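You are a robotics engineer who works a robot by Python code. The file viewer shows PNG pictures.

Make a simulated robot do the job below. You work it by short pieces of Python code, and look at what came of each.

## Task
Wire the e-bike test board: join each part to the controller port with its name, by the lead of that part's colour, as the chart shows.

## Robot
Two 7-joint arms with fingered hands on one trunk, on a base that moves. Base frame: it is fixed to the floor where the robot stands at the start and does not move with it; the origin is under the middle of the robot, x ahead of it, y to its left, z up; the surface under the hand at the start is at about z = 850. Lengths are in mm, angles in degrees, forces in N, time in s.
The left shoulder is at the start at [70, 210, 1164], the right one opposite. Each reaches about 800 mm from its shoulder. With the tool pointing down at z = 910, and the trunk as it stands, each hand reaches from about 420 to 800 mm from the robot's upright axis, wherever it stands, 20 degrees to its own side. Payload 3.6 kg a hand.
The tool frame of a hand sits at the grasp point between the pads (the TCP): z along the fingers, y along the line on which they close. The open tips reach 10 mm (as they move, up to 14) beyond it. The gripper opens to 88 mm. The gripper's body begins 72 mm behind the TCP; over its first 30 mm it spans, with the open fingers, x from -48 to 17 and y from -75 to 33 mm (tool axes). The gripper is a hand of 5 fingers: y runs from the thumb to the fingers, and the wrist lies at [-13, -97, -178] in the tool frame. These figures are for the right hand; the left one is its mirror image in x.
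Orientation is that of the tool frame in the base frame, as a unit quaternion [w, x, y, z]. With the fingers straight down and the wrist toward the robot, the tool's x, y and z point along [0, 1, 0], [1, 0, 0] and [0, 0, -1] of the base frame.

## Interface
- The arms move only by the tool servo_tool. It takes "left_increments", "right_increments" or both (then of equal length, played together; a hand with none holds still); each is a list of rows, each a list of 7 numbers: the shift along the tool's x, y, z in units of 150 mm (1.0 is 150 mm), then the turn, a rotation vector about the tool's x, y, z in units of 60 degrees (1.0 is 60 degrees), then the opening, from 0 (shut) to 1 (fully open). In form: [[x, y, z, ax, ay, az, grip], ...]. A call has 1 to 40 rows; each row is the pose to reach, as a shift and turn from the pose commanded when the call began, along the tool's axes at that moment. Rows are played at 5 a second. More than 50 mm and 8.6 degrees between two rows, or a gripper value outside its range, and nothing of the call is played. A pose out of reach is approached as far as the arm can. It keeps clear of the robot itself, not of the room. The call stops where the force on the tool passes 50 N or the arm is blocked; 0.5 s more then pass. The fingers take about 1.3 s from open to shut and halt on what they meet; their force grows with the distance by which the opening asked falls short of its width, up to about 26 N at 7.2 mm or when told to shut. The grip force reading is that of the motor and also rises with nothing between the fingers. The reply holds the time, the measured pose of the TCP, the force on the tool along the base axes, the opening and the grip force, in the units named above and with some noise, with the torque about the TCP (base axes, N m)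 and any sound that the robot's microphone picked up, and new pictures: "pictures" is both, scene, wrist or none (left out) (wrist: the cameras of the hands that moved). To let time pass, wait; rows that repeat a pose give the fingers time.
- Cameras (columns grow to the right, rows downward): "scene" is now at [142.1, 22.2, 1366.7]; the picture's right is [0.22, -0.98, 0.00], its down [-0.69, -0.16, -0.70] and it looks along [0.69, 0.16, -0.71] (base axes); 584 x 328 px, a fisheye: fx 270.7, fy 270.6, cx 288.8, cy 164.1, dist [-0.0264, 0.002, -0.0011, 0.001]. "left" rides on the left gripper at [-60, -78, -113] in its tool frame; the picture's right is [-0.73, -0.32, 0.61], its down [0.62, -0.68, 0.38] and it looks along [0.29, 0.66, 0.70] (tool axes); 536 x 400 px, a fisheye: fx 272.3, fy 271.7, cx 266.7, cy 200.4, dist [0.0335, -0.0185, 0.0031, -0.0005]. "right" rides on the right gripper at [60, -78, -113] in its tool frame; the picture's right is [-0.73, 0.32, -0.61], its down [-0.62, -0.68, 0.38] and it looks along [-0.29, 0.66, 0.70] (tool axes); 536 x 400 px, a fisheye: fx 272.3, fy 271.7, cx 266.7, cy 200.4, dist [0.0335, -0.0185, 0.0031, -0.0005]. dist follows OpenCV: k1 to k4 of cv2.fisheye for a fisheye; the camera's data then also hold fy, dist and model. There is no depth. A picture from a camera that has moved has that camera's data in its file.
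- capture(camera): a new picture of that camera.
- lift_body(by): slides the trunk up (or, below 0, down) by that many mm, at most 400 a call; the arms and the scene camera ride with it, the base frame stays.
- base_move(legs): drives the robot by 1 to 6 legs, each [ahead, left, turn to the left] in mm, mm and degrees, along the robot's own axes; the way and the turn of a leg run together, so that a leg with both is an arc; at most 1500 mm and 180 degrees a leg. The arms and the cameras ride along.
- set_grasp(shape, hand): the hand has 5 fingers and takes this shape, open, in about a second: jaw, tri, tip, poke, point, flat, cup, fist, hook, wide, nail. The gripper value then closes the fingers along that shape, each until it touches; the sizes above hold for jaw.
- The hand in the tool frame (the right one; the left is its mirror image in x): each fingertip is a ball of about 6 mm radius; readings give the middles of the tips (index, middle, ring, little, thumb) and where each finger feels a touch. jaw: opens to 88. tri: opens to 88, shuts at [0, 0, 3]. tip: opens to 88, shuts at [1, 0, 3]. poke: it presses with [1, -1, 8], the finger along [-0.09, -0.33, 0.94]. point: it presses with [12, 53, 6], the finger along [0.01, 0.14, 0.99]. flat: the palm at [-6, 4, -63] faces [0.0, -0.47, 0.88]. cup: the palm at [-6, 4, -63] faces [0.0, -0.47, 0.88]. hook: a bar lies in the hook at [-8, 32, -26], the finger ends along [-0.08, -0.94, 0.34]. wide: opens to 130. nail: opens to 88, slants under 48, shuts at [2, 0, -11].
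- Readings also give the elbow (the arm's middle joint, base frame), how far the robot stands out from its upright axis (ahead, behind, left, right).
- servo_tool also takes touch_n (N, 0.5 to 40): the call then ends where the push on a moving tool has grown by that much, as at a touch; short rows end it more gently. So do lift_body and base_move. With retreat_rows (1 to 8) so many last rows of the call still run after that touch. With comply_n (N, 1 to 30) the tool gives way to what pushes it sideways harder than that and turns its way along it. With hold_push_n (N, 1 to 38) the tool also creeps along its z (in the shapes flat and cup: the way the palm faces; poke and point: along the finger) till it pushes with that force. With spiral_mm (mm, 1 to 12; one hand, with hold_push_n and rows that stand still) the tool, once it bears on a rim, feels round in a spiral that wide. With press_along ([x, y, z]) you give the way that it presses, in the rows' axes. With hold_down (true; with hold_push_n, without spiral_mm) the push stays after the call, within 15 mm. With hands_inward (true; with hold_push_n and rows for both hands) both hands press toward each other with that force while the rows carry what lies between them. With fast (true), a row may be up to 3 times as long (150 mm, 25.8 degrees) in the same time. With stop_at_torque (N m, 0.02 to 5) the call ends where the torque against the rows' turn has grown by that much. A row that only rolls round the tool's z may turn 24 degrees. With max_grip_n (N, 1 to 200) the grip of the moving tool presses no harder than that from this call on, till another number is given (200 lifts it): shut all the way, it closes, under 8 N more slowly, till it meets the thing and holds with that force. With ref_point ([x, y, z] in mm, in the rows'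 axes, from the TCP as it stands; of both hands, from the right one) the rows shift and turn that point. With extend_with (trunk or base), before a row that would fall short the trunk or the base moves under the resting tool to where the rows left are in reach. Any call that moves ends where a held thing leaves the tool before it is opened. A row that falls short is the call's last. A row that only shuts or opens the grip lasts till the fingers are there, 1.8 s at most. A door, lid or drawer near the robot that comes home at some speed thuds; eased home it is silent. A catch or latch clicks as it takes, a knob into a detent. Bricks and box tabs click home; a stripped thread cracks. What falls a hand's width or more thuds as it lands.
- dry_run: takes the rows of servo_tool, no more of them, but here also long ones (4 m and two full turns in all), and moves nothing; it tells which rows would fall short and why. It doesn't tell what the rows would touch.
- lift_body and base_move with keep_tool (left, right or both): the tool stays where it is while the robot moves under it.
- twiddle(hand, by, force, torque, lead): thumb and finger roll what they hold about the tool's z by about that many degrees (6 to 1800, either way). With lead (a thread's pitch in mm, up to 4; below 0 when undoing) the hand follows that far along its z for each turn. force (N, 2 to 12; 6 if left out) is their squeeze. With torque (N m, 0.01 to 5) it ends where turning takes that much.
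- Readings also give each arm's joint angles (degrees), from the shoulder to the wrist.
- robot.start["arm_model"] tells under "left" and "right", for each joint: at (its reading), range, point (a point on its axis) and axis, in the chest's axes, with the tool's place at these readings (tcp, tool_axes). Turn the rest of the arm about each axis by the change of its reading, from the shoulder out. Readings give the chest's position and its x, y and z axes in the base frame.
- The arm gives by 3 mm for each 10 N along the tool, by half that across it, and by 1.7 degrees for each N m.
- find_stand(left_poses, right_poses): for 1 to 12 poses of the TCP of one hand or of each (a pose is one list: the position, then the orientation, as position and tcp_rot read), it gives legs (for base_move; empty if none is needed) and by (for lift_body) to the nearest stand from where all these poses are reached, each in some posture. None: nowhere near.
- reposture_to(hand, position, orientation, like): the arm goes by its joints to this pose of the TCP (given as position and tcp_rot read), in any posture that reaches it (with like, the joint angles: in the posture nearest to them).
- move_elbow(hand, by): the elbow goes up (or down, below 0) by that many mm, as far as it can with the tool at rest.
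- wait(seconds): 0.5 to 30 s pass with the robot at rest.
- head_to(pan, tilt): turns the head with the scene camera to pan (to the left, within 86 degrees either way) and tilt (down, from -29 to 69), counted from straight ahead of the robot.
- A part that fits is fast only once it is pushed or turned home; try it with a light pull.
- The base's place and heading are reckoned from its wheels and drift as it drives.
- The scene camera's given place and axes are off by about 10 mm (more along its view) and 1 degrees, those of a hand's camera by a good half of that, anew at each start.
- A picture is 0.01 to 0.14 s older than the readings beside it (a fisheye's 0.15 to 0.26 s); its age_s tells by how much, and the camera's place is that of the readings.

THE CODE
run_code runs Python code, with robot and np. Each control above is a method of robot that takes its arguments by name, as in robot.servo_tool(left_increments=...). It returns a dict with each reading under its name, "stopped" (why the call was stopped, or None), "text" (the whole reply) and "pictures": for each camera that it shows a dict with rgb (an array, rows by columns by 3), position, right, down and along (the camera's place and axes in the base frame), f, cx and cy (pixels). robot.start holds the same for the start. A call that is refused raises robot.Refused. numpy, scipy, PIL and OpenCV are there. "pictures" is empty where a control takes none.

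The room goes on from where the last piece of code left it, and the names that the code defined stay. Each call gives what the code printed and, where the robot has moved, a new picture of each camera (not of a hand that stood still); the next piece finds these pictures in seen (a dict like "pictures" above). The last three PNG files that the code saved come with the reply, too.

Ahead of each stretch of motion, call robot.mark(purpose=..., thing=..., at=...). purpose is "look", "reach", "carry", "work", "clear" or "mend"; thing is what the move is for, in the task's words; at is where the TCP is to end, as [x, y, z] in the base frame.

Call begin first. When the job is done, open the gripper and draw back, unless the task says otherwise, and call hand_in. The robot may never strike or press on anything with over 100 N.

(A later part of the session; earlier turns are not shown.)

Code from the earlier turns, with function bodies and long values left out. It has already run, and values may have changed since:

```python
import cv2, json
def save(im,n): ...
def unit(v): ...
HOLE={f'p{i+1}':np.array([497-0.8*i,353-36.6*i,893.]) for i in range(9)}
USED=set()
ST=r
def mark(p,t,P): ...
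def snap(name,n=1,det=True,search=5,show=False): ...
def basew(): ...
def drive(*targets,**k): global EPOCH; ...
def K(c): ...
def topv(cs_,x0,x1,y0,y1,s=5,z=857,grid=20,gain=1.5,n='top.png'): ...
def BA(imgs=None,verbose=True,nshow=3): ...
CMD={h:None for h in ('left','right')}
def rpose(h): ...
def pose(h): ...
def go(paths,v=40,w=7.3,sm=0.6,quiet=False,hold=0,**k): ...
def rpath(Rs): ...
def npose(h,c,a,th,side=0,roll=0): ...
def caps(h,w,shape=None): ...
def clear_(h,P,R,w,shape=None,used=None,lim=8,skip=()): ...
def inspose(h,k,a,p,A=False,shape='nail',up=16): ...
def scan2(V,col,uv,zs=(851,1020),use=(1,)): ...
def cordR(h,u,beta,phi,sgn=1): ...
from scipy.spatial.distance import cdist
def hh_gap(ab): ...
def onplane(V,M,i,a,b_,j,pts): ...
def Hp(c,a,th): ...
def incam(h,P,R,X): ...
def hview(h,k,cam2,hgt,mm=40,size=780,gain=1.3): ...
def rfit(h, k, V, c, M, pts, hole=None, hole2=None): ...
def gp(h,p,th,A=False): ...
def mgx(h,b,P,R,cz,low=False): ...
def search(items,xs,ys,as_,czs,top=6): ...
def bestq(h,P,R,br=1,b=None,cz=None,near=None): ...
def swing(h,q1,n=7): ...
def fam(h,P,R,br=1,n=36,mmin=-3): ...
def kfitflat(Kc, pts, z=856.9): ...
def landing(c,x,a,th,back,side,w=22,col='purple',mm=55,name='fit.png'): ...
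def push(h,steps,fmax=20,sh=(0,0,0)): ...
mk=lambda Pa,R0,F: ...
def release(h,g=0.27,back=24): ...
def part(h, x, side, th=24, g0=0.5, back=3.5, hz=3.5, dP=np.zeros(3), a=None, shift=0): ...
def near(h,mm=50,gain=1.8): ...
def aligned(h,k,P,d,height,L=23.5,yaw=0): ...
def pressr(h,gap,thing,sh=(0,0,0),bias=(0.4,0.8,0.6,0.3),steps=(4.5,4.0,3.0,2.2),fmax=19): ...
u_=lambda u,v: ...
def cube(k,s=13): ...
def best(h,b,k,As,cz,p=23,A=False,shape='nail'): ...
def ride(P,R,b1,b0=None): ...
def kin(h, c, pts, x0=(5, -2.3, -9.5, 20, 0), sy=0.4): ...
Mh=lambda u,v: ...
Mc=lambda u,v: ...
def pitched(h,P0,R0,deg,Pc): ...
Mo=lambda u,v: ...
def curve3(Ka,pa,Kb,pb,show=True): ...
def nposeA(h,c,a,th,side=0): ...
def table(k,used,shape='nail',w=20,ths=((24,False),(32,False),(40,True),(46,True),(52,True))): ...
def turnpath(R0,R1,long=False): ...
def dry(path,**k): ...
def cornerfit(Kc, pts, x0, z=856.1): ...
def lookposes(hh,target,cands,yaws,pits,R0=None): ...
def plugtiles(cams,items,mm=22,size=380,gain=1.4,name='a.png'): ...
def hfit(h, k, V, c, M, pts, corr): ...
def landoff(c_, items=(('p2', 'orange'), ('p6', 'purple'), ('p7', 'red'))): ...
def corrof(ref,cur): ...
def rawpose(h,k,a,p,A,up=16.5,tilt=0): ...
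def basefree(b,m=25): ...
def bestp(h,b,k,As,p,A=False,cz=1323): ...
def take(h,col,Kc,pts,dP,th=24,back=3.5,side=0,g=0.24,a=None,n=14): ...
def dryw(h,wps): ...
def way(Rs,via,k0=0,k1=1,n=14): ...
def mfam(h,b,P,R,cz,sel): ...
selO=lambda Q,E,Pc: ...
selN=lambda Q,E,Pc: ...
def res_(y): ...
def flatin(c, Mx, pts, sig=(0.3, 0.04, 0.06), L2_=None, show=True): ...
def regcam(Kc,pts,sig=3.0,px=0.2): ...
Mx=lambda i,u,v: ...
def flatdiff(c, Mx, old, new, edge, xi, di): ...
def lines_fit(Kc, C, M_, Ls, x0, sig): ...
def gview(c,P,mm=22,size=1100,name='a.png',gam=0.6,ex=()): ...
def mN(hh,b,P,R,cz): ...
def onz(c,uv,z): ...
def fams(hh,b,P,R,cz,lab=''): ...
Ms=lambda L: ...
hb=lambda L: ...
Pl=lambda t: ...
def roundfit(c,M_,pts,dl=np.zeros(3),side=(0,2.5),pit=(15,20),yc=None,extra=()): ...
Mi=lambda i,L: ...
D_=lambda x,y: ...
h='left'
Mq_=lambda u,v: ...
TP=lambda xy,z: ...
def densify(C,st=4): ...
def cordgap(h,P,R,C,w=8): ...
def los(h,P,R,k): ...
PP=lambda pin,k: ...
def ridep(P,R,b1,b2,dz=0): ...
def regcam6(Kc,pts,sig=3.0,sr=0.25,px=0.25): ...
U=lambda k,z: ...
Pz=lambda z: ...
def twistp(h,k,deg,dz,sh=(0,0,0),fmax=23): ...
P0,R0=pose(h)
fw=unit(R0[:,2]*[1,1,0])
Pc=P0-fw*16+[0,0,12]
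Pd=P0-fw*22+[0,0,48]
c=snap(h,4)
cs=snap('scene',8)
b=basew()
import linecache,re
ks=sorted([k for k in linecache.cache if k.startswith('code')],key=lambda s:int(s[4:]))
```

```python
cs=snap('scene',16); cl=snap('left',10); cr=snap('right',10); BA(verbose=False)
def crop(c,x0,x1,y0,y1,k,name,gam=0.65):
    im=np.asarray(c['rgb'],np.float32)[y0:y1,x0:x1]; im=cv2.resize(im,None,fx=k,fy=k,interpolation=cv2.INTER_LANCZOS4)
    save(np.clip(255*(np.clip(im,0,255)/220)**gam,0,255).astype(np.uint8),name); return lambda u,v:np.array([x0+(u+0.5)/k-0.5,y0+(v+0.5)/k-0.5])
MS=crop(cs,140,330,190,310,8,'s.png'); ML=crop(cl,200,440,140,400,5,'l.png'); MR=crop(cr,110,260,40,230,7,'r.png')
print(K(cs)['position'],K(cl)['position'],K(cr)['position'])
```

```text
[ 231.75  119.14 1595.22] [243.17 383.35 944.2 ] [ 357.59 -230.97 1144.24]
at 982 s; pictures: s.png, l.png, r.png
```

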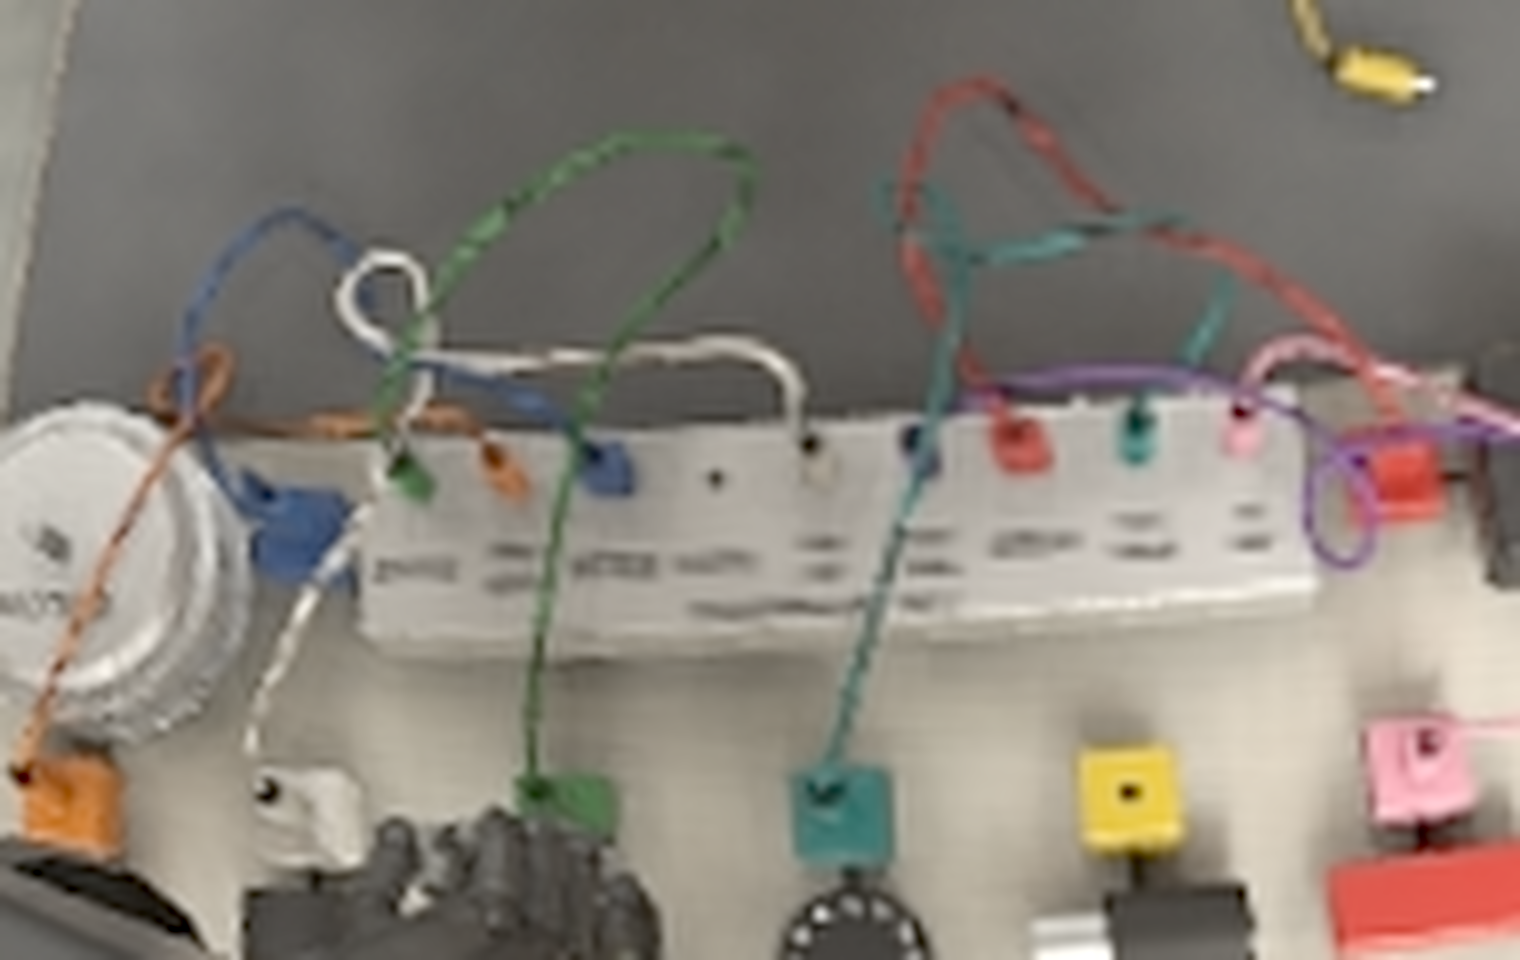

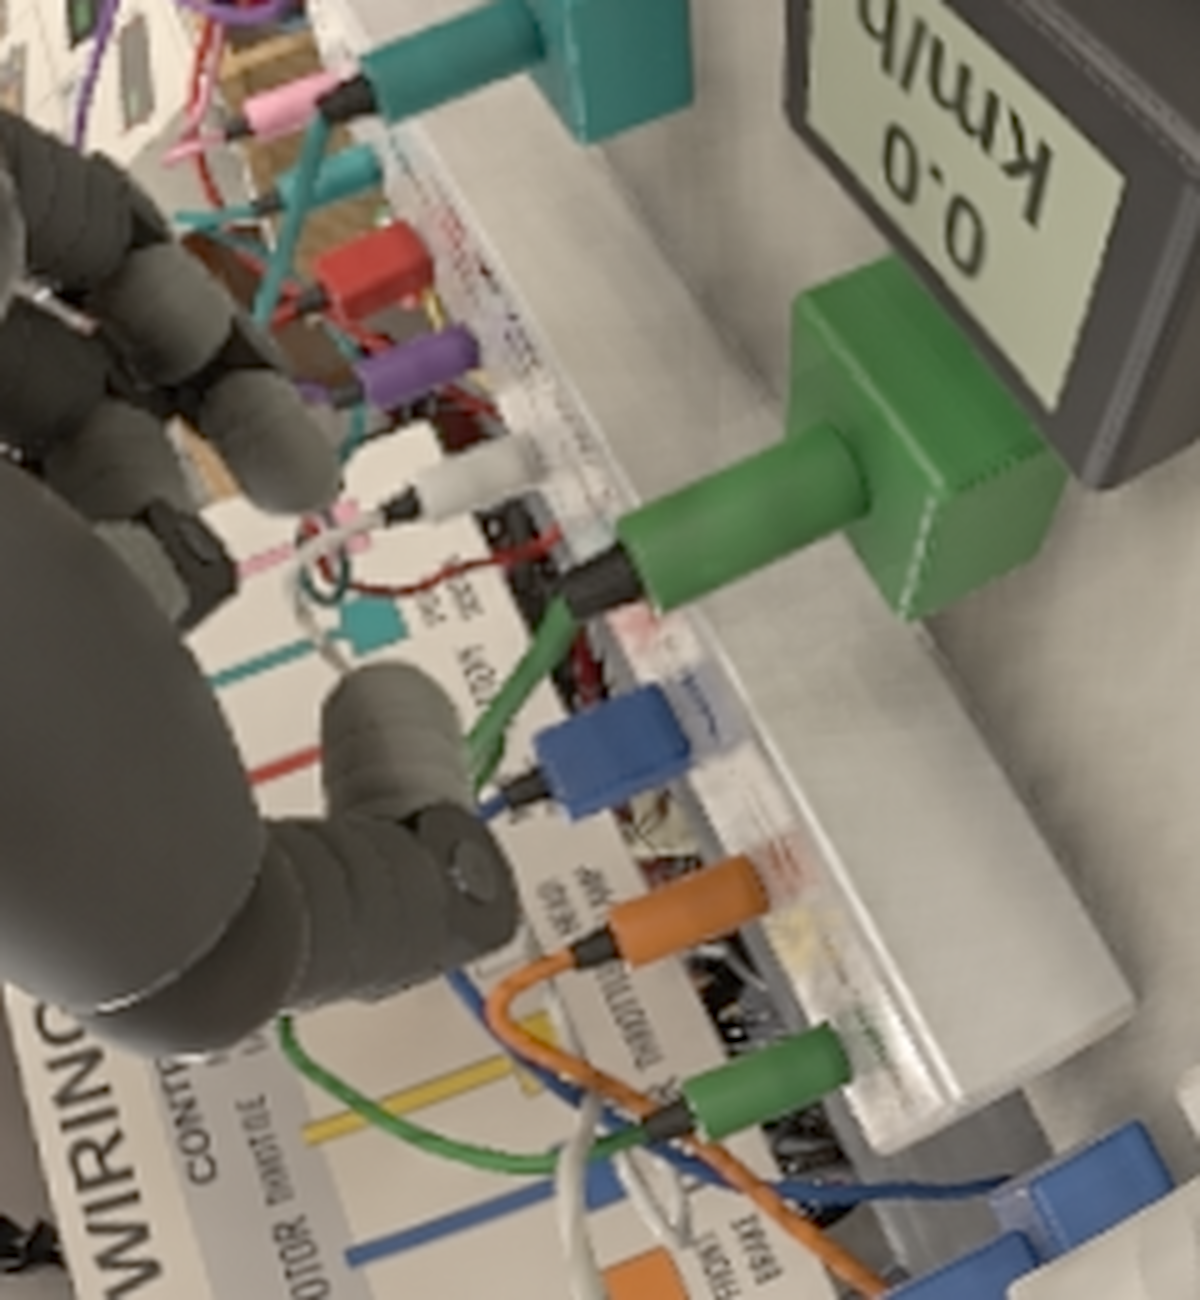

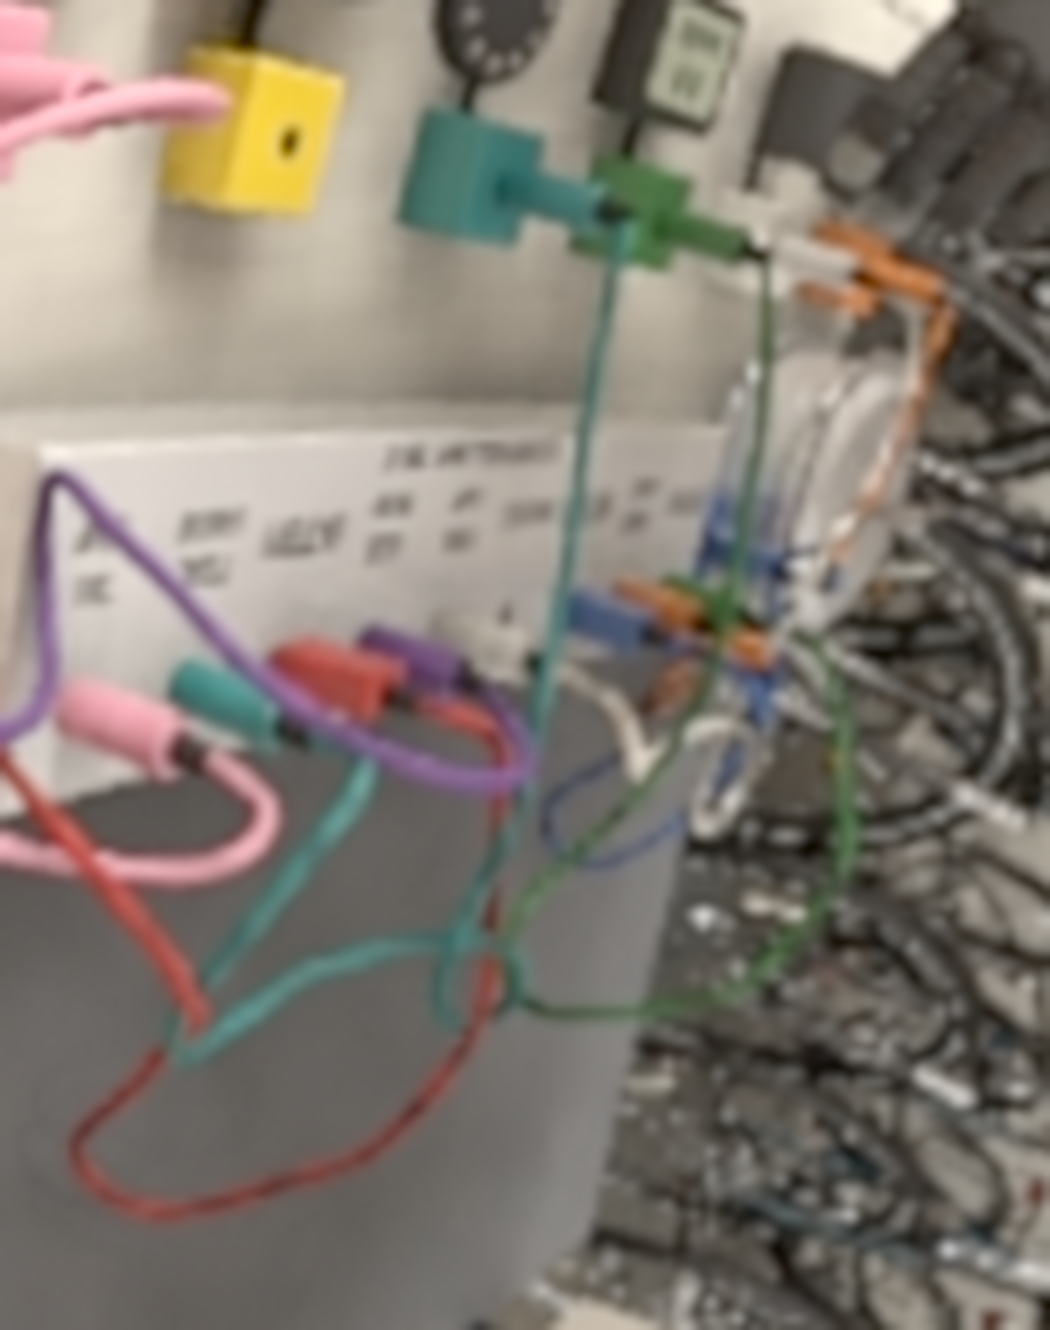

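```python
Ks,Kr,Kl=K(cs),K(cr),K(cl)
S_=lambda L:[MS(*p) for p in L]; R_=lambda L:[MR(*p) for p in L]; L_=lambda L:[ML(*p) for p in L]
print('green a'); Ga=curve3(Ks,S_([(535,760),(545,630),(565,500),(590,400),(625,330),(690,275),(740,220),(752,165)]),Kr,R_([(760,255),(765,350),(752,480),(735,600),(700,700),(650,780),(580,855),(520,920),(505,970),(530,1005)]))
print('green b'); Gb=curve3(Ks,S_([(700,145),(630,140),(560,175),(490,230),(430,300),(385,400)]),Kr,R_([(530,1005),(620,1015),(720,995),(790,955),(840,880),(848,800),(835,690),(800,630),(745,610)]))
print('white'); Wa=curve3(Ks,S_([(797,410),(780,360),(720,345),(640,352),(540,358)]),Kl,L_([(390,515),(330,540),(298,565),(305,620),(350,680),(440,800),(530,930),(590,1090)]))
print('white coil'); Wb=curve3(Ks,S_([(450,358),(380,345),(345,300),(385,258),(425,290),(428,380)]),Kr,R_([(640,775),(690,730),(740,720),(755,750),(730,810),(700,830),(700,790),(750,720),(790,640)]))
print('teal'); Ta=curve3(Ks,S_([(835,760),(870,640),(905,520),(940,400),(960,290),(940,200),(900,185)]),Kr,R_([(622,235),(590,400),(560,600),(530,780),(490,880),(445,960),(445,1020),(510,1000)]))
print('purple'); Pa=curve3(Ks,S_([(970,400),(1050,378),(1130,375),(1220,390),(1300,415),(1370,490),(1345,560)]),Kr,R_([(470,685),(515,725),(520,770),(460,780),(370,750),(270,680),(160,570),(60,475)]))
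```

```text
green a
   [391. 303. 920.] 0.1
   [432. 295. 933.] 0.4
   [472. 285. 944.] 0.1
   [506. 275. 946.] 0.1
   [533. 264. 942.] 0.3
   [556. 243. 932.] 0.2
   [579. 226. 925.] 0.4
   [593. 219. 939.] 0.3
green b
   [577. 229. 985.] 0.1
   [616. 266. 923.] 0.1
   [564. 273. 996.] 0.2
   [547. 297. 994.] 0.1
   [530. 321. 981.] 0.1
   [506. 343. 957.] 0.1
white
   [496. 206. 948.] 0.3
   [509. 209. 961.] 0.6
   [517. 229. 959.] 0.2
   [520. 257. 952.] 0.7
   [524. 293. 943.] 0.4
white coil
   [530. 328. 935.] 0.0
   [548. 363. 909.] 0.1
   [563. 374. 918.] 0.1
   [573. 355. 930.] 0.1
   [560. 340. 928.] 0.1
   [519. 333. 943.] 0.2
teal
   [385. 206. 922.] 0.4
   [421. 190. 931.] 0.1
   [457. 175. 943.] 0.3
   [493. 159. 953.] 0.4
   [531. 150. 952.] 0.3
   [560. 153. 962.] 0.2
   [578. 167. 941.] 0.1
purple
   [510. 152. 908.] 0.1
   [499. 124. 946.] 0.0
   [487.  99. 972.] 0.1
   [479.  72. 970.] 0.2
   [468.  49. 968.] 0.0
   [448.  29. 946.] 0.1
   [437.  36. 908.] 0.3
at 982 s; pictures: none, as the robot has not moved
```

```python
CORD={'green':densify([(378,306,921),(432,295,933),(472,285,944),(506,275,946),(533,264,942),(556,243,932),(579,226,925),(593,219,945),(590,228,972),(578,250,990),(564,273,996),(547,297,994),(530,321,981),(506,343,957),(497,351,933)]),
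'white':densify([(493,207,933),(496,206,948),(509,209,961),(517,229,959),(520,257,950),(524,293,943),(530,328,935),(545,360,920),(563,374,918),(573,355,930),(560,340,928),(519,333,943),(482,353,950),(432,379,952),(394,395,942),(381,401,921)]),
'teal':densify(np.vstack([[375,211,921],Ta])),
'purple':densify([(491,171,933),(495,150,955),(492,124,968),(487,99,972),(479,72,970),(468,49,968),(448,29,946),(437,36,925)]),
'blue':densify([(495,279,933),(505,295,950),(525,330,940),(570,385,900),(560,420,905),(510,420,925),(489,403,921)]),
'orange':densify([(496,315,933),(503,325,950),(510,380,925),(530,420,890)]),
'red':densify([(490,135,933),(510,140,950),(560,160,950),(620,160,915),(648,136,881)])}
def cords(h,P,R,w=8,lim=2,shape='nail'):
    X,r_,N=caps(h,w,shape); X=P+X@R.T; o=[]
    for k,C in CORD.items():
        D=cdist(X,C).min(1)-r_-2.2; i=D.argmin()
        if D[i]<lim: o.append('%s:%s%d'%(k,N[i],D[i]))
    return ' '.join(o)
for hh in ('left','right'):
  for A,ths in ((False,(27,35,60,75)),(True,(40,50,62,75,88))):
    for th in ths:
      for a in range(-180,180,10):
        P,R=inspose(hh,'p4',a,th,A=A,up=20); cl_=clear_(hh,P,R,8,shape='nail',lim=30)
        cl_=[x for x in cl_ if x[1]!='ctrl' or x[0]<4]
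        if cl_[0][0]>1.5: print(hh[0],'A' if A else 'B',th,a,cl_[0],cords(hh,P,R))
```

```text
.1, 'plug_p3', 'ring2') green:lit2-5 white:mid-6 blue:lit0
l B 75 120 (3.9, 'plug_p3', 'ring') green:lit-6 white:mid-4
l B 75 130 (2.6, 'plug_p3', 'ring') green:lit-5 white:idx3-3 blue:ring0
l B 75 140 (3.1, 'plug_p3', 'ring') green:idx3-6 white:idx3-6
l A 40 -120 (3.6, 'ctrl', 'lit2') green:th3-12 white:palm2-11 blue:palm2-10 orange:thenar-1
l A 50 -130 (4.8, 'plug_p3', 'th2') green:th3-12 white:palm0 blue:thenar-1
l A 50 -120 (6.1, 'plug_p3', 'ring2') green:palm2-12 white:palm2-5 blue:palm20
l A 50 50 (3.5, 'ctrl', 'lit') white:th3-9 teal:palm2-3 purple:wrist0
l A 50 60 (3.5, 'ctrl', 'lit') white:th3-9 teal:palm2-8 purple:wrist-3
l A 50 70 (1.8, 'plug_p5', 'ring2') white:th3-8 teal:palm2-12 purple:palm20
l A 62 -140 (2.4, 'plug_p3', 'th2') green:palm2-12 white:idx3-3
l A 62 -130 (7.2, 'plug_p3', 'th2') green:th3-7 white:idx3-2
l A 62 -120 (5.9, 'plug_p3', 'ring2') green:ring-4 white:idx3-1
l A 62 40 (4.7, 'plug_p5', 'th2') white:th3-11
l A 62 50 (9.5, 'plug_p5', 'th2') white:th3-13
l A 62 60 (7.5, 'plug_p5', 'ring2') white:th3-13
l A 62 70 (1.9, 'plug_p5', 'ring2') white:th3-12 teal:palm20
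l A 75 -140 (4.7, 'plug_p3', 'th2') green:lit-5 white:idx3-8
l A 75 -130 (9.4, 'plug_p3', 'th2') green:ring-3 white:idx3-7
l A 75 -120 (6.7, 'plug_p3', 'ring2') green:ring-7 white:idx3-5
l A 75 -110 (2.5, 'plug_p3', 'ring2') green:ring-6 white:idx3-4
l A 75 30 (2.6, 'plug_p5', 'th2') green:idx30 white:th3-13
l A 75 40 (7.4, 'plug_p5', 'th2') white:th3-11
l A 75 50 (12.2, 'plug_p3', 'idx2') white:th3-14
l A 75 60 (8.7, 'plug_p5', 'ring2') white:th3-11
l A 75 70 (4.1, 'plug_p5', 'ring2') white:th3-9
l A 88 -150 (1.6, 'plug_p3', 'th2') green:lit2-2 white:mid-5
l A 88 -140 (6.3, 'plug_p3', 'th2') green:lit2-6 white:idx3-7
l A 88 -130 (10.8, 'plug_p3', 'th2') green:lit-8 white:idx3-9
l A 88 -120 (10.5, 'plug_p3', 'ring2') green:lit2-4 white:idx3-8
l A 88 -110 (7.7, 'plug_p3', 'ring2') green:ring-4 white:idx3-7
l A 88 -100 (4.0, 'plug_p3', 'ring2') green:ring-7 white:ring-8 blue:lit2-1
l A 88 30 (1.8, 'plug_p3', 'idx2') green:idx3-3 white:th3-13
l A 88 40 (6.5, 'plug_p3', 'idx2') green:idx31 white:th3-12
l A 88 50 (11.0, 'plug_p3', 'idx2') white:th3-10
l A 88 60 (12.2, 'plug_p5', 'ring2') white:th3-9
l A 88 70 (7.7, 'plug_p5', 'lit2') white:th3-7
l A 88 80 (4.0, 'plug_p5', 'ring2') white:th3-5
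r B 27 80 (2.4, 'plug_p6', 'palm') teal:palm-12 purple:palm-7 red:palm-1
r B 35 -110 (5.4, 'plug_p2', 'thenar') green:th3-9 white:palm-10 blue:palm-5 orange:palm1
r B 35 -100 (9.7, 'plug_p3', 'thenar') green:th3-13 white:palm-14 blue:palm-10 orange:palm1
r B 35 -90 (8.2, 'plug_p2', 'palm') green:th3-12 white:palm-12 blue:palm-14
r B 35 -80 (5.6, 'plug_p2', 'palm') green:thenar-10 white:ring-5 blue:palm-11
r B 35 -70 (3.3, 'plug_p2', 'palm') green:thenar-7 white:ring-4 blue:palm-8
r B 35 70 (5.4, 'plug_p6', 'thenar') white:thenar0 teal:palm0
r B 35 80 (9.7, 'plug_p5', 'thenar') white:thenar0 teal:palm-1
r B 35 90 (8.1, 'plug_p6', 'palm') white:thenar1 teal:wrist0
r B 35 100 (5.5, 'plug_p6', 'palm') teal:wrist0
r B 35 110 (3.3, 'plug_p6', 'palm') red:cam-12
r B 60 -130 (6.0, 'plug_p3', 'th2') green:th3-10 white:mid-6
r B 60 -120 (10.7, 'plug_p3', 'th2') green:th3-7 white:mid-5
r B 60 -110 (15.4, 'plug_p3', 'th2') green:th3-2 white:mid-5
r B 60 -100 (18.3, 'plug_p5', 'ring2') green:idx3-4 white:ring-6
r B 60 -90 (19.3, 'plug_p5', 'ring2') green:idx3-8 white:ring-8
r B 60 -80 (17.6, 'plug_p3', 'palm') green:idx3-9 white:idx3-9
r B 60 -70 (14.0, 'plug_p3', 'idx3') green:idx3-7 white:ring-7 blue:palm-1
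r B 60 -60 (9.0, 'plug_p3', 'idx3') green:idx3-6 white:ring-7 blue:palm-1
r B 60 -50 (4.1, 'plug_p3', 'idx3') green:idx3-5 white:ring-8 blue:idx3-2
r B 60 40 (2.5, 'plug_p5', 'th2') green:ring0 white:th3-10
r B 60 50 (7.4, 'plug_p5', 'th3') white:th3-10 purple:cam-9
r B 60 60 (12.0, 'plug_p5', 'th3') white:th3-11
r B 60 70 (16.5, 'plug_p3', 'ring') white:th3-13
r B 60 80 (18.3, 'plug_p3', 'ring2') white:thenar-11
r B 60 90 (19.3, 'plug_p3', 'ring2') white:thenar-8
r B 60 100 (17.6, 'plug_p5', 'palm') white:thenar-6
r B 60 110 (14.0, 'plug_p5', 'idx3') white:thenar-4
r B 60 120 (9.0, 'plug_p5', 'idx3') green:th31 white:thenar-3
r B 60 130 (4.1, 'plug_p5', 'idx3') green:th3-2 white:palm-6
r B 75 -140 (2.7, 'plug_p5', 'ring') green:th3-6 white:mid-6
r B 75 -130 (2.8, 'plug_p5', 'ring') green:th3-2 white:mid-7
r B 75 -120 (4.8, 'plug_p5', 'ring') green:th31 white:mid-8
r B 75 -110 (7.9, 'plug_p5', 'ring2') white:mid-7
r B 75 -100 (9.9, 'plug_p5', 'ring2') white:ring-7
r B 75 -90 (11.1, 'plug_p5', 'ring2') green:idx30 white:ring-6
r B 75 -80 (12.7, 'plug_p5', 'ring2') green:idx3-4 white:idx3-8
r B 75 -70 (15.1, 'plug_p5', 'ring2') green:idx3-8 white:idx3-10
r B 75 -60 (12.2, 'plug_p3', 'idx2') green:idx3-9 white:mid-8
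r B 75 -50 (7.5, 'plug_p3', 'idx2') green:idx3-8 white:mid-6
r B 75 -40 (2.7, 'plug_p3', 'idx2') green:idx3-8 white:ring-5 blue:idx31
r B 75 30 (1.9, 'plug_p5', 'th2') green:ring-5 white:th3-12
r B 75 40 (2.7, 'plug_p3', 'ring') green:lit2-5 white:th3-13 blue:ring0
r B 75 50 (2.8, 'plug_p3', 'ring') green:lit-5 white:th3-12 blue:lit1
r B 75 60 (4.8, 'plug_p3', 'ring') green:lit-5 white:th3-12 blue:lit0
r B 75 70 (7.9, 'plug_p3', 'ring2') green:lit-5 white:th3-10
r B 75 80 (9.9, 'plug_p3', 'ring2') green:lit-4 white:th3-8
r B 75 90 (11.1, 'plug_p3', 'ring2') green:lit0 white:th3-7
r B 75 100 (12.7, 'plug_p3', 'ring2') white:th3-5
r B 75 110 (15.1, 'plug_p3', 'ring2') white:th3-4
r B 75 120 (15.0, 'plug_p3', 'th1') green:th30 white:th3-4
r B 75 130 (9.9, 'plug_p5', 'idx2') green:th3-2 white:th3-6
r B 75 140 (4.7, 'plug_p5', 'idx2') green:th2-5 white:th3-8
r A 40 110 (1.6, 'ctrl', 'lit2') white:palm-2 teal:palm2-10 purple:wrist-17 red:palm2-6
r A 40 120 (3.9, 'plug_p5', 'th3') green:idx31 white:thenar-3 teal:palm2-14 purple:wrist-21 red:palm2-10
r A 50 -70 (2.9, 'plug_p3', 'ring2') green:th3-7 white:th3-12 blue:thenar-1
r A 50 -60 (3.5, 'ctrl', 'lit') green:palm2-13 white:th3-6 blue:th3-3
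r A 50 -50 (3.2, 'plug_p3', 'th2') green:palm2-8 white:th30 blue:th3-7
r A 50 110 (3.8, 'plug_p5', 'ring2') white:palm-3 teal:palm2-6 purple:palm2-1
r A 50 120 (8.0, 'plug_p5', 'th3') green:idx30 white:thenar-2 teal:palm2-1 purple:wrist-3
r A 50 130 (3.9, 'plug_p5', 'th3') green:idx3-2 white:thenar-6 purple:wrist1
r A 62 -70 (2.7, 'plug_p3', 'ring2') green:th3-8 white:th3-12
r A 62 -60 (7.6, 'plug_p3', 'ring2') green:th2-8 white:th3-9
r A 62 -50 (5.6, 'plug_p3', 'th2') green:th3-7 white:th3-3 blue:th30
r A 62 110 (3.9, 'plug_p5', 'ring2') green:idx31 white:palm-3
r A 62 120 (9.4, 'plug_p5', 'ring2') green:idx3-1 white:idx3-2
r A 62 130 (7.8, 'plug_p5', 'th2') green:idx3-4 white:idx3-4
r A 62 140 (3.0, 'plug_p5', 'th2') green:idx3-7 white:idx3-7
r A 75 -70 (3.9, 'plug_p3', 'ring2') green:th3-4 white:th3-8
r A 75 -60 (8.3, 'plug_p3', 'ring2') green:th2-5 white:th3-9
r A 75 -50 (7.8, 'plug_p3', 'th2') green:th2-8 white:th3-7
r A 75 -40 (3.0, 'plug_p3', 'th2') green:th2-9 white:th3-2
r A 75 100 (1.6, 'plug_p5', 'ring2') white:idx3-3
r A 75 110 (5.7, 'plug_p5', 'ring2') green:idx30 white:idx3-4
r A 75 120 (10.5, 'plug_p5', 'ring2') green:idx3-3 white:idx3-6
r A 75 130 (10.5, 'plug_p5', 'th2') green:idx3-6 white:idx3-9
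r A 75 140 (5.6, 'plug_p5', 'th2') green:idx3-9 white:idx3-8
r A 88 -90 (2.2, 'plug_p3', 'ring2') green:lit-7 white:th3-5 blue:lit20
r A 88 -80 (5.2, 'plug_p3', 'lit2') green:lit2-5 white:th3-5
r A 88 -70 (8.6, 'plug_p3', 'ring2') green:lit2-3 white:th3-6
r A 88 -60 (11.6, 'plug_p3', 'ring2') green:th3-2 white:th3-8
r A 88 -50 (9.2, 'plug_p3', 'th2') green:th2-5 white:th3-9
r A 88 -40 (4.6, 'plug_p3', 'th2') green:th2-7 white:th3-7
r A 88 90 (2.2, 'plug_p5', 'ring2') white:lit2-6
r A 88 100 (5.2, 'plug_p5', 'lit2') green:idx30 white:idx3-5
r A 88 110 (9.4, 'plug_p5', 'ring2') green:idx3-2 white:idx3-7
r A 88 120 (13.8, 'plug_p5', 'ring2') green:idx3-6 white:idx3-9
r A 88 130 (9.5, 'plug_p3', 'idx2') green:idx3-9 white:idx3-7
r A 88 140 (4.9, 'plug_p3', 'idx2') green:idx3-10 white:mid-7
at 982 s; pictures: none, as the robot has not moved
```

```python
for th in (27,35):
  for a in list(range(-120,-50,10))+list(range(60,130,10)):
    P,R=inspose('left','p4',a,th,up=20); cl_=[x for x in clear_('left',P,R,8,shape='nail',lim=30) if x[1]!='ctrl' or x[0]<4]
    if cl_[0][0]>-2: print('l B',th,a,cl_[0],cords('left',P,R))
print(ST['text'][-900:])
for hh,a,th,A,bs in (('right',80,33,False,([100,130,-20],[100,300,0],[130,350,15],[130,280,30],[100,400,-10],[160,260,40])),('left',100,33,False,([100,-100,20],[100,-200,20],[100,-250,0],[60,-150,45],[130,-200,40])),('left',-122,50,True,([100,130,-20],[160,200,-30],[100,200,0]))):
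    P,R=inspose(hh,'p4',a,th,A=A,up=20)
    for bb in bs:
        for cz in (1320,1400): fams(hh,np.array(bb,float),P,R,cz,'%s %d %s %d'%(hh,a,bb,cz))
```

```text
l B 27 -90 (-0.2, 'plug_p2', 'palm') green:thenar-10 white:thenar-10 blue:thenar-11 orange:palm-10
l B 27 -80 (0.1, 'plug_p2', 'thenar') green:thenar-16 white:cam-7 blue:thenar-15 orange:palm-7
l B 27 90 (-0.2, 'plug_p6', 'palm') white:ring-6 teal:palm-12 purple:palm-4
l B 27 100 (-0.2, 'ctrl', 'cam') white:ring-6 teal:palm-13 purple:palm-7
l B 35 -120 (2.2, 'plug_p2', 'palm') green:th3-13 white:palm-3 blue:palm-14
l B 35 -110 (4.1, 'plug_p2', 'palm') green:th3-11 white:thenar-8 blue:palm-11
l B 35 -100 (6.4, 'plug_p2', 'palm') green:thenar-11 white:thenar-12 blue:palm-5
l B 35 -90 (9.3, 'plug_p2', 'palm') green:thenar-18 white:cam-15 blue:thenar-9 orange:palm0
l B 35 -80 (7.8, 'plug_p2', 'thenar') green:palm-13 white:th3-9 blue:thenar-17
l B 35 -70 (4.8, 'plug_p2', 'thenar') green:palm-10 white:th3-5 blue:th3-12 orange:cam-1
l B 35 -60 (1.1, 'plug_p3', 'th3') green:palm-5 white:th30 blue:th3-11 orange:cam-7
l B 35 60 (2.2, 'plug_p6', 'palm') white:mid-5 teal:palm1
l B 35 70 (4.1, 'plug_p6', 'palm') white:ring-6 teal:palm0
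l B 35 80 (6.4, 'plug_p6', 'palm') white:ring-8 teal:palm0
l B 35 90 (9.3, 'plug_p6', 'palm') white:ring-8 teal:palm-1
l B 35 100 (7.8, 'plug_p6', 'thenar') white:ring-8 teal:palm-1
l B 35 110 (4.8, 'plug_p6', 'thenar') white:ring-7 teal:thenar-1 purple:wrist0
.7]]
left_joint angles: [-57.8, 48.5, -22.5, 111.5, -129.9, -34.2, 76.8]
left_elbow: [159.3, 571.2, 1271.5]
right_position: [431.8, -110.2, 1143.0]
right_tcp_rot: [0.498, -0.181, 0.841, 0.106]
right_force: [0.4, 0.2, -0.9]
right_moment: [-0.02, -0.01, 0.0]
right_gripper_width: 25.0
right_grasp_force: 0.1
right_shape: nail
right_fingertips: [[2.1, 19.4, -11.2], [-7.3, -2.7, -40.2], [-21.6, -6.7, -47.4], [-29.3, -6.9, -52.1], [0.5, -19.1, -10.5]]
right_joint angles: [86.5, 69.3, -120.0, 121.9, -16.2, 25.2, 2.4]
right_elbow: [115.6, -395.4, 1380.4]
left joints allow a turn about the tool's z of: [70.0, -130.0]
trunk travel left (down, up): [-941.0, -1.0]
robot x, y, heading: [98.9, 131.3, -20.7]
stands out: [428.0, 267.0, 511.0, 561.0]
chest position: [98.2, 135.0, 1404.5]
chest axes: [[0.9368, -0.3499, -0.0007], [0.3499, 0.9368, 0.0001], [0.0006, -0.0003, 1.0]]
head pan, tilt: [11.9, 54.1]
right 80 [100, 130, -20] 1320
right 80 [100, 130, -20] 1400 far
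right 80 [100, 300, 0] 1320 | out+ m23 [69, 35, -117, 80, -21, 57, -12] | out- m3 [69, 35, -117, 80, 159, -57, 168]
right 80 [100, 300, 0] 1400 | out+ m19 [62, 24, -126, 60, -9, 62, -26] | out- m9 [55, 27, -109, 60, 154, -64, 162]
right 80 [130, 350, 15] 1320 | out+ m28 [61, 65, -113, 97, -25, 52, -17] | out- m9 [61, 65, -113, 97, 155, -52, 163]
right 80 [130, 350, 15] 1400 | out+ m26 [50, 55, -111, 80, -19, 55, -28] | out- m12 [42, 56, -98, 80, 152, -57, 157]
right 80 [130, 280, 30] 1320 | out+ m37 [47, 75, -103, 107, -20, 40, -21] | out- m5 [-24, 46, -4, 107, 108, -72, -166]
right 80 [130, 280, 30] 1400 | out+ m37 [39, 64, -104, 89, -11, 43, -34] | out- m12 [16, 63, -72, 89, 149, -47, 160]
right 80 [100, 400, -10] 1320 | out+ m9 [78, 25, -134, 66, -7, 72, -26] | out- m6 [70, 30, -118, 66, 158, -74, 163]
right 80 [100, 400, -10] 1400 | out+ m1 [64, 14, -139, 40, 0, 80, -34]
right 80 [160, 260, 40] 1320 | out+ m29 [13, 83, -78, 115, -10, 32, -35] | out- m7 [-23, 80, -38, 115, 157, -34, 156] | in+ m5 [157, 100, 142, 115, -23, 34, -24] | in- m5 [157, 100, 142, 115, 157, -34, 156]
right 80 [160, 260, 40] 1400 | out+ m44 [22, 71, -94, 97, 0, 36, -47] | out- m13 [-18, 64, -41, 97, 145, -42, 159] | in+ m7 [162, 116, 139, 97, -35, 42, -21] | in- m7 [162, 116, 139, 97, 145, -42, 159]
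left 100 [100, -100, 20] 1320
left 100 [100, -100, 20] 1400 | out+ m12 [5, 3, -30, 77, 119, 66, -160] | out- m15 [5, 3, -30, 77, -61, -66, 20]
left 100 [100, -200, 20] 1320 | out+ m5 [13, 24, -36, 94, 144, 74, -167] | out- m14 [7, 15, -23, 94, -43, -67, 4]
left 100 [100, -200, 20] 1400 | out+ m16 [14, 20, -40, 76, 137, 65, -154] | out- m27 [6, 4, -14, 76, -59, -50, 12]
left 100 [100, -250, 0] 1320 | out+ m10 [-14, 37, -6, 104, 150, 70, -162] | out- m24 [-12, 14, 13, 104, -38, -56, -4]
left 100 [100, -250, 0] 1400 | out+ m20 [-10, 32, -11, 86, 140, 61, -151] | out- m34 [-9, 12, 12, 86, -50, -46, 10] | in- m25 [-6, 2, 23, 86, -54, -37, 1]
left 100 [60, -150, 45] 1320
left 100 [60, -150, 45] 1400
left 100 [130, -200, 40] 1320 | out+ m7 [32, 16, -65, 83, 151, 73, -161] | out- m19 [16, 4, -39, 83, -45, -61, 2]
left 100 [130, -200, 40] 1400 | out+ m19 [28, 9, -63, 63, 140, 62, -151] | out- m24 [22, 5, -49, 63, -49, -56, 23]
left -122 [100, 130, -20] 1320 | out+ m31 [22, 79, -76, 112, 6, 7, 96] | out- m31 [-28, 60, -11, 112, 97, -26, -10] | in+ m4 [-22, 13, 23, 112, -112, 76, 163] | in- m4 [-22, 13, 23, 112, 68, -76, -17]
left -122 [100, 130, -20] 1400 | out+ m48 [5, 65, -60, 95, -15, 13, 108] | out- m48 [-17, 53, -25, 95, 111, -25, -32] | in+ m6 [-17, 6, 24, 95, -115, 74, 147] | in- m6 [-17, 6, 24, 95, 65, -74, -33]
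left -122 [160, 200, -30] 1320 | out+ m18 [-46, 56, -7, 125, -126, 14, -151] | out- m18 [-46, 56, -7, 125, 54, -14, 29] | in+ m9 [-37, -2, 25, 125, -118, 70, 162] | in- m17 [-39, 4, 21, 125, 64, -64, -15]
left -122 [160, 200, -30] 1400 | out+ m35 [-24, 60, -39, 108, 98, 4, -12] | out- m35 [-30, 55, -29, 108, 81, -3, 1] | in+ m18 [-33, -2, 23, 108, -115, 63, 149] | in- m18 [-33, -2, 23, 108, 65, -63, -31]
left -122 [100, 200, 0] 1320 | out+ m26 [61, 46, -108, 103, -104, 7, -146] | out- m41 [36, 46, -76, 103, 77, -25, 19]
left -122 [100, 200, 0] 1400 | out+ m37 [53, 38, -110, 86, -5, 5, 111] | out- m57 [27, 38, -71, 86, 92, -23, -7]
at 982 s; pictures: none, as the robot has not moved
```

```python
CORD['pink']=densify([(369,20,921),(372,15,950),(400,-20,962),(450,-90,955),(480,-125,935),(500,-100,940),(505,-30,955),(510,25,955),(495,55,948),(488,63,933)])
for th in (27,33):
  for a in (-60,-45,-30,-10,10,30,45,60,75):
    P,R=inspose('left','yellow',a,th,up=17); print('ys',th,a,clear_('left',P,R,8,shape='nail',lim=9,skip=('Syellow',),used=USED|{'p4'}),cords('left',P,R),los('left',P,R,'yellow'))
T={'Y1':npose(h,[649,-12,854.3],250,26),'p4':inspose(h,'p4',92,33,up=19),'p4hi':inspose(h,'p4',85,27,up=110),'Y2a':npose(h,[567,-125,854.3],195,25),'ys-45':inspose(h,'yellow',-45,28,up=17),'ys30':inspose(h,'yellow',30,28,up=17)}
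for bb in ([100,-230,0],[100,-200,-10],[130,-230,0],[130,-200,-10],[70,-200,-10],[130,-170,-15],[100,-260,5],[130,-260,10]):
    print(bb,' '.join(k+str([int(mN(h,np.array(bb,float),P,R,cz)) for cz in (1360,1404)]) for k,(P,R) in T.items()))
```

```text
ys 27 -60 [(6.5, 'part_yellow', 'idx2')]  ([380, 255, 897], [(-4.4, 'plug_teal'), (8.3, 'Steal')])
ys 27 -45 [(7.4, 'part_yellow', 'idx2'), (8.5, 'part_green', 'cam')]  ([343, 252, 897], [(9.5, 'Steal'), (15.9, 'plug_teal')])
ys 27 -30 [(8.6, 'part_yellow', 'idx2')]  ([309, 240, 897], [(9.0, 'part_yellow'), (21.0, 'part_teal')])
ys 27 -10 []  ([270, 211, 897], [(-0.4, 'part_yellow'), (22.9, 'part_teal')])
ys 27 10 []  ([244, 170, 897], [(-1.0, 'part_yellow'), (28.7, 'board')])
ys 27 30 [(8.8, 'part_yellow', 'th2')]  ([233, 123, 897], [(-1.1, 'part_yellow'), (28.7, 'board')])
ys 27 45 [(7.0, 'part_yellow', 'th2')]  ([235, 87, 897], [(-1.0, 'part_yellow'), (28.7, 'board')])
ys 27 60 [(5.8, 'part_yellow', 'th2')]  ([248, 52, 897], [(-0.8, 'part_yellow'), (27.4, 'part_pink')])
ys 27 75 [(5.4, 'part_yellow', 'th2')]  ([268, 22, 897], [(-0.3, 'part_yellow'), (9.4, 'part_pink')])
ys 33 -60 [(7.0, 'part_yellow', 'idx2')]  ([380, 255, 909], [(-4.4, 'plug_teal'), (15.2, 'Steal')])
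ys 33 -45 [(8.2, 'part_yellow', 'idx2')]  ([344, 252, 909], [(15.9, 'plug_teal'), (16.0, 'Steal')])
ys 33 -30 []  ([309, 240, 909], [(9.8, 'part_yellow'), (27.7, 'part_teal')])
ys 33 -10 []  ([270, 211, 909], [(2.9, 'part_yellow'), (30.6, 'board')])
ys 33 10 []  ([244, 170, 909], [(1.8, 'part_yellow'), (30.6, 'board')])
ys 33 30 []  ([233, 123, 909], [(1.5, 'part_yellow'), (30.6, 'board')])
ys 33 45 [(7.5, 'part_yellow', 'th2')]  ([235, 87, 909], [(1.6, 'part_yellow'), (30.6, 'board')])
ys 33 60 [(6.3, 'part_yellow', 'th2')]  ([248, 52, 909], [(2.1, 'part_yellow'), (30.2, 'part_pink')])
ys 33 75 [(5.9, 'part_yellow', 'th2')]  ([268, 22, 909], [(3.2, 'part_yellow'), (16.3, 'part_pink')])
[100, -230, 0] Y1[38, 13] p4[32, 38] p4hi[17, 32] Y2a[26, -99] ys-45[15, 11] ys30[32, 35]
[100, -200, -10] Y1[52, 37] p4[29, 35] p4hi[21, 30] Y2a[37, 28] ys-45[19, 16] ys30[15, 22]
[130, -230, 0] Y1[49, 33] p4[32, 37] p4hi[19, 32] Y2a[34, 25] ys-45[16, 13] ys30[21, 27]
[130, -200, -10] Y1[59, 47] p4[29, 33] p4hi[18, 26] Y2a[38, 38] ys-45[20, 17] ys30[15, 18]
[70, -200, -10] Y1[42, 21] p4[31, 34] p4hi[14, 32] Y2a[29, -99] ys-45[18, 15] ys30[24, 29]
[130, -170, -15] Y1[64, 54] p4[26, 31] p4hi[15, 24] Y2a[43, 43] ys-45[23, 21] ys30[10, 14]
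[100, -260, 5] Y1[24, -99] p4[34, 39] p4hi[22, 35] Y2a[15, -99] ys-45[9, 5] ys30[37, 39]
[130, -260, 10] Y1[31, -99] p4[35, 38] p4hi[22, 36] Y2a[24, -99] ys-45[10, 6] ys30[37, 41]
at 982 s; pictures: none, as the robot has not moved
```

```python
b1=basew(); b2=np.array([115,-210,-6.])
PgY,RgY=npose(h,[649.5,-11,854.3],250,26)
Ph,Rh=ridep(PgY+[0,8,150],RgY,b2,b1); print(Ph)
P0,R0=pose(h); F,an=rpath([R0,Rh]); print(an)
path=[(P0+[-2,0,35],F(0),0.24),(np.array([390,300,1025.]),F(0.08),0.24),(np.array([470,275,1050.]),F(0.35),0.24),(np.array([560,240,1048.]),F(0.68),0.24),(np.array([635,210,1025.]),F(0.93),0.24),(Ph,Rh,0.24)]
print(dry({h:path},v=30))
for P,R,g in path: fams(h,b1,P,R,1404,cords(h,P,R,w=20,lim=25))
for dz in (150,70,0): fams(h,b2,PgY+[0,0,dz],RgY,1404,'dz%d'%dz)
print(ridep(*pose('right'),b1,b2)[0])
save(cv2.resize(np.asarray(cs['rgb']),None,fx=2.4,fy=2.4,interpolation=cv2.INTER_CUBIC),'s.png')
```

```text
[669.74 197.74 993.54]
102.76341101723631
(True, 'every row is in reach')
 | out+ m23 [-34, 71, -62, 119, 78, 57, -122] | out- m23 [-34, 71, -62, 119, -102, -57, 58] | in+ m23 [146, 109, 118, 119, 78, 57, -122] | in- m23 [146, 109, 118, 119, -102, -57, 58]
 | out+ m11 [-41, 80, -52, 132, 89, 56, -121] | out- m11 [-41, 80, -52, 132, -91, -56, 59] | in+ m11 [139, 100, 128, 132, 89, 56, -121] | in- m11 [139, 100, 128, 132, -91, -56, 59]
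 | out+ m3 [-50, 13, 20, 141, -126, 43, 104] | out- m3 [-50, 13, 20, 141, 54, -43, -76] | in+ m3 [-44, 0, 25, 141, -123, 55, 93] | in- m3 [-44, 0, 25, 141, 57, -55, -87]
 | out+ m16 [-14, 74, -21, 127, -147, 27, -153] | out- m17 [-14, 74, -21, 127, 33, -27, 27]
 | out+ m20 [84, 66, -126, 102, -106, 6, -147] | out- m42 [26, 66, -52, 102, 76, -29, 12]
 | out+ m23 [78, 58, -123, 86, -25, 9, 141] | out- m57 [49, 61, -81, 86, 102, -22, -1]
dz150 | out+ m23 [78, 57, -124, 87, -27, 7, 143] | out- m57 [50, 60, -83, 87, 99, -21, 2]
dz70 | out+ m38 [54, 50, -101, 70, -29, 12, 134] | out- m57 [34, 49, -67, 70, 107, -23, -19] | in+ m9 [15, 5, 22, 70, -138, 71, 143] | in- m9 [15, 5, 22, 70, 42, -71, -37]
dz0 | out+ m37 [32, 37, -64, 48, -55, 26, 133] | out- m37 [23, 31, -38, 48, 99, -35, -40] | in+ m20 [20, 6, 26, 48, -136, 60, 129] | in- m20 [20, 6, 26, 48, 44, -60, -51]
[ 498.   -359.7  1143.61]
at 982 s; pictures: scene, s.png
```

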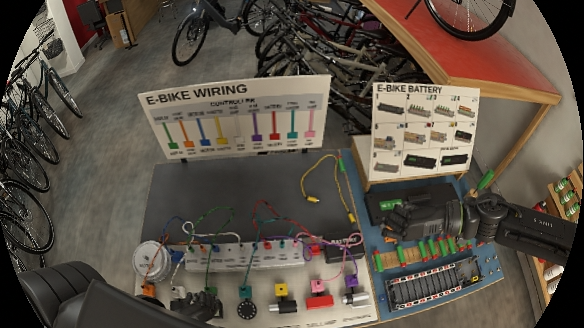

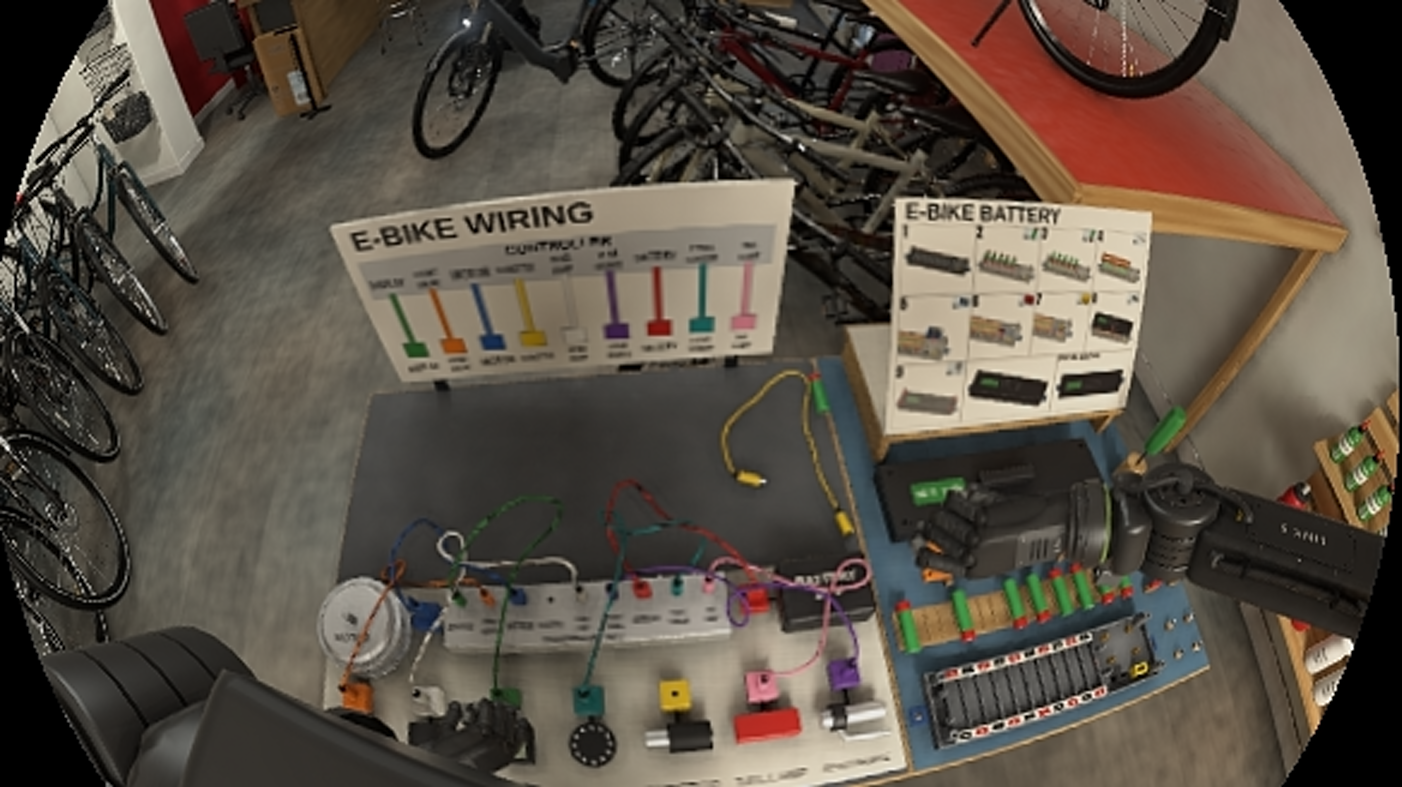

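```python
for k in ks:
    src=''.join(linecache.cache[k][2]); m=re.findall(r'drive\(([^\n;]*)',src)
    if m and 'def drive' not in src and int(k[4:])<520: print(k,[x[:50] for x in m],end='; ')
print()
for uv in ((1135,368),(1175,425),(1245,620),(1290,720),(1310,780)): print('floor',onz(Ks,np.array(uv)/2.4,0)[0])
print('screwdriver base',onz(Ks,np.array([1130,480])/2.4,850)[0])
path=[(P0+[0,-3,32],F(0),0.24),(np.array([398,268,1012.]),F(0.05),0.24),(np.array([480,205,1026.]),F(0.25),0.24),(np.array([565,178,1024.]),F(0.58),0.24),(np.array([635,185,1010.]),F(0.9),0.24),(Ph,Rh,0.24)]
print(dry({h:path},v=30))
for P,R,g in path: fams(h,b1,P,R,1404,cords(h,P,R,w=20,lim=30))
```

```text
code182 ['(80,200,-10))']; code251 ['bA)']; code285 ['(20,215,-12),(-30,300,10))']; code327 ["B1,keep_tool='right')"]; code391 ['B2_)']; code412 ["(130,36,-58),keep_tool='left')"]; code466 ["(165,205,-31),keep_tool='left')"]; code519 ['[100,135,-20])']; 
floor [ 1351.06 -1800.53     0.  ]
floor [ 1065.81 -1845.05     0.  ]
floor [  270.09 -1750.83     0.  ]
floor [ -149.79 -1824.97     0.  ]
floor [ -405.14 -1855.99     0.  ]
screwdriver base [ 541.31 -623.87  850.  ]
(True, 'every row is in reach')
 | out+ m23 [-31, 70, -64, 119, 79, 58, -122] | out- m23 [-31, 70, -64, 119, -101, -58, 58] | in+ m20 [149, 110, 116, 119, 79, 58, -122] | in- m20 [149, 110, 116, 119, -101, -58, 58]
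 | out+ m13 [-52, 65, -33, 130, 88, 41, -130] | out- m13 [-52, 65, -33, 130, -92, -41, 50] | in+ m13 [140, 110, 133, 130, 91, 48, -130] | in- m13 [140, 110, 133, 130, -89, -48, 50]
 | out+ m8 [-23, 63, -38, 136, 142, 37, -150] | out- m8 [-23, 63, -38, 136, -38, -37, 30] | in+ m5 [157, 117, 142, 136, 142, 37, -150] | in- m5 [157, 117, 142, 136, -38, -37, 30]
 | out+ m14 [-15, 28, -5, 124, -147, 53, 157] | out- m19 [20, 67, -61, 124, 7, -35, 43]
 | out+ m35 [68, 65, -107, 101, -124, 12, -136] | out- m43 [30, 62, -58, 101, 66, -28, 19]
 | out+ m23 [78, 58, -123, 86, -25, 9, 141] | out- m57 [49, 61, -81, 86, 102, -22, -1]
at 982 s; pictures: scene
```

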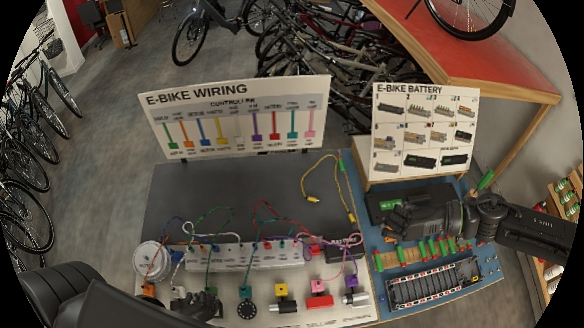

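```python
print([np.round(onz(Ks,np.array(uv)/2.4,850)[0]) for uv in ((912,772),(1060,730),(1208,668))])
mark('reach','yellow lead plug',Ph)
r=go({h:path},v=30)
if not r['stopped'] and 'out of reach' not in r['text']:
    mark('reach','yellow lead plug',PgY+[0,8,150])
    r=drive(list(b2))
    for a in ('left','right'): CMD[a]=rpose(a)
    print(basew(),pose(h)[0])
```

```text
[array([ 231., -137.,  850.]), array([ 221., -343.,  850.]), array([ 210., -632.,  850.])]
t 986.2 stopped: None | base [98.9, 131.3, -20.7] chest z 1403.7
  >> left joints allow a turn about the tool's z of [60.0, -10.0]
  left [670.07 197.52 993.44] F [1.2, 0.8, 1.4] w 20.4 gf 0.1 q [  11   19    7   86 -127   73  164]
t 988.7 stopped: None | base [111.1, -206.6, -6.2] chest z 1404.8
  left [652.56  -8.38 992.5 ] F [0.2, -0.2, 0.0] w 20.4 gf 0.1 q [  11   19    7   86 -127   73  164]
  right [ 498.76 -362.   1143.3 ] F [-0.7, 0.4, -0.1] w 25.0 gf 0.1 q [  87   70 -120  122  -16   25    2]
[ 113.92 -203.62   -6.  ] [652.56  -8.38 992.5 ]
at 989 s; pictures: scene, right, left
```

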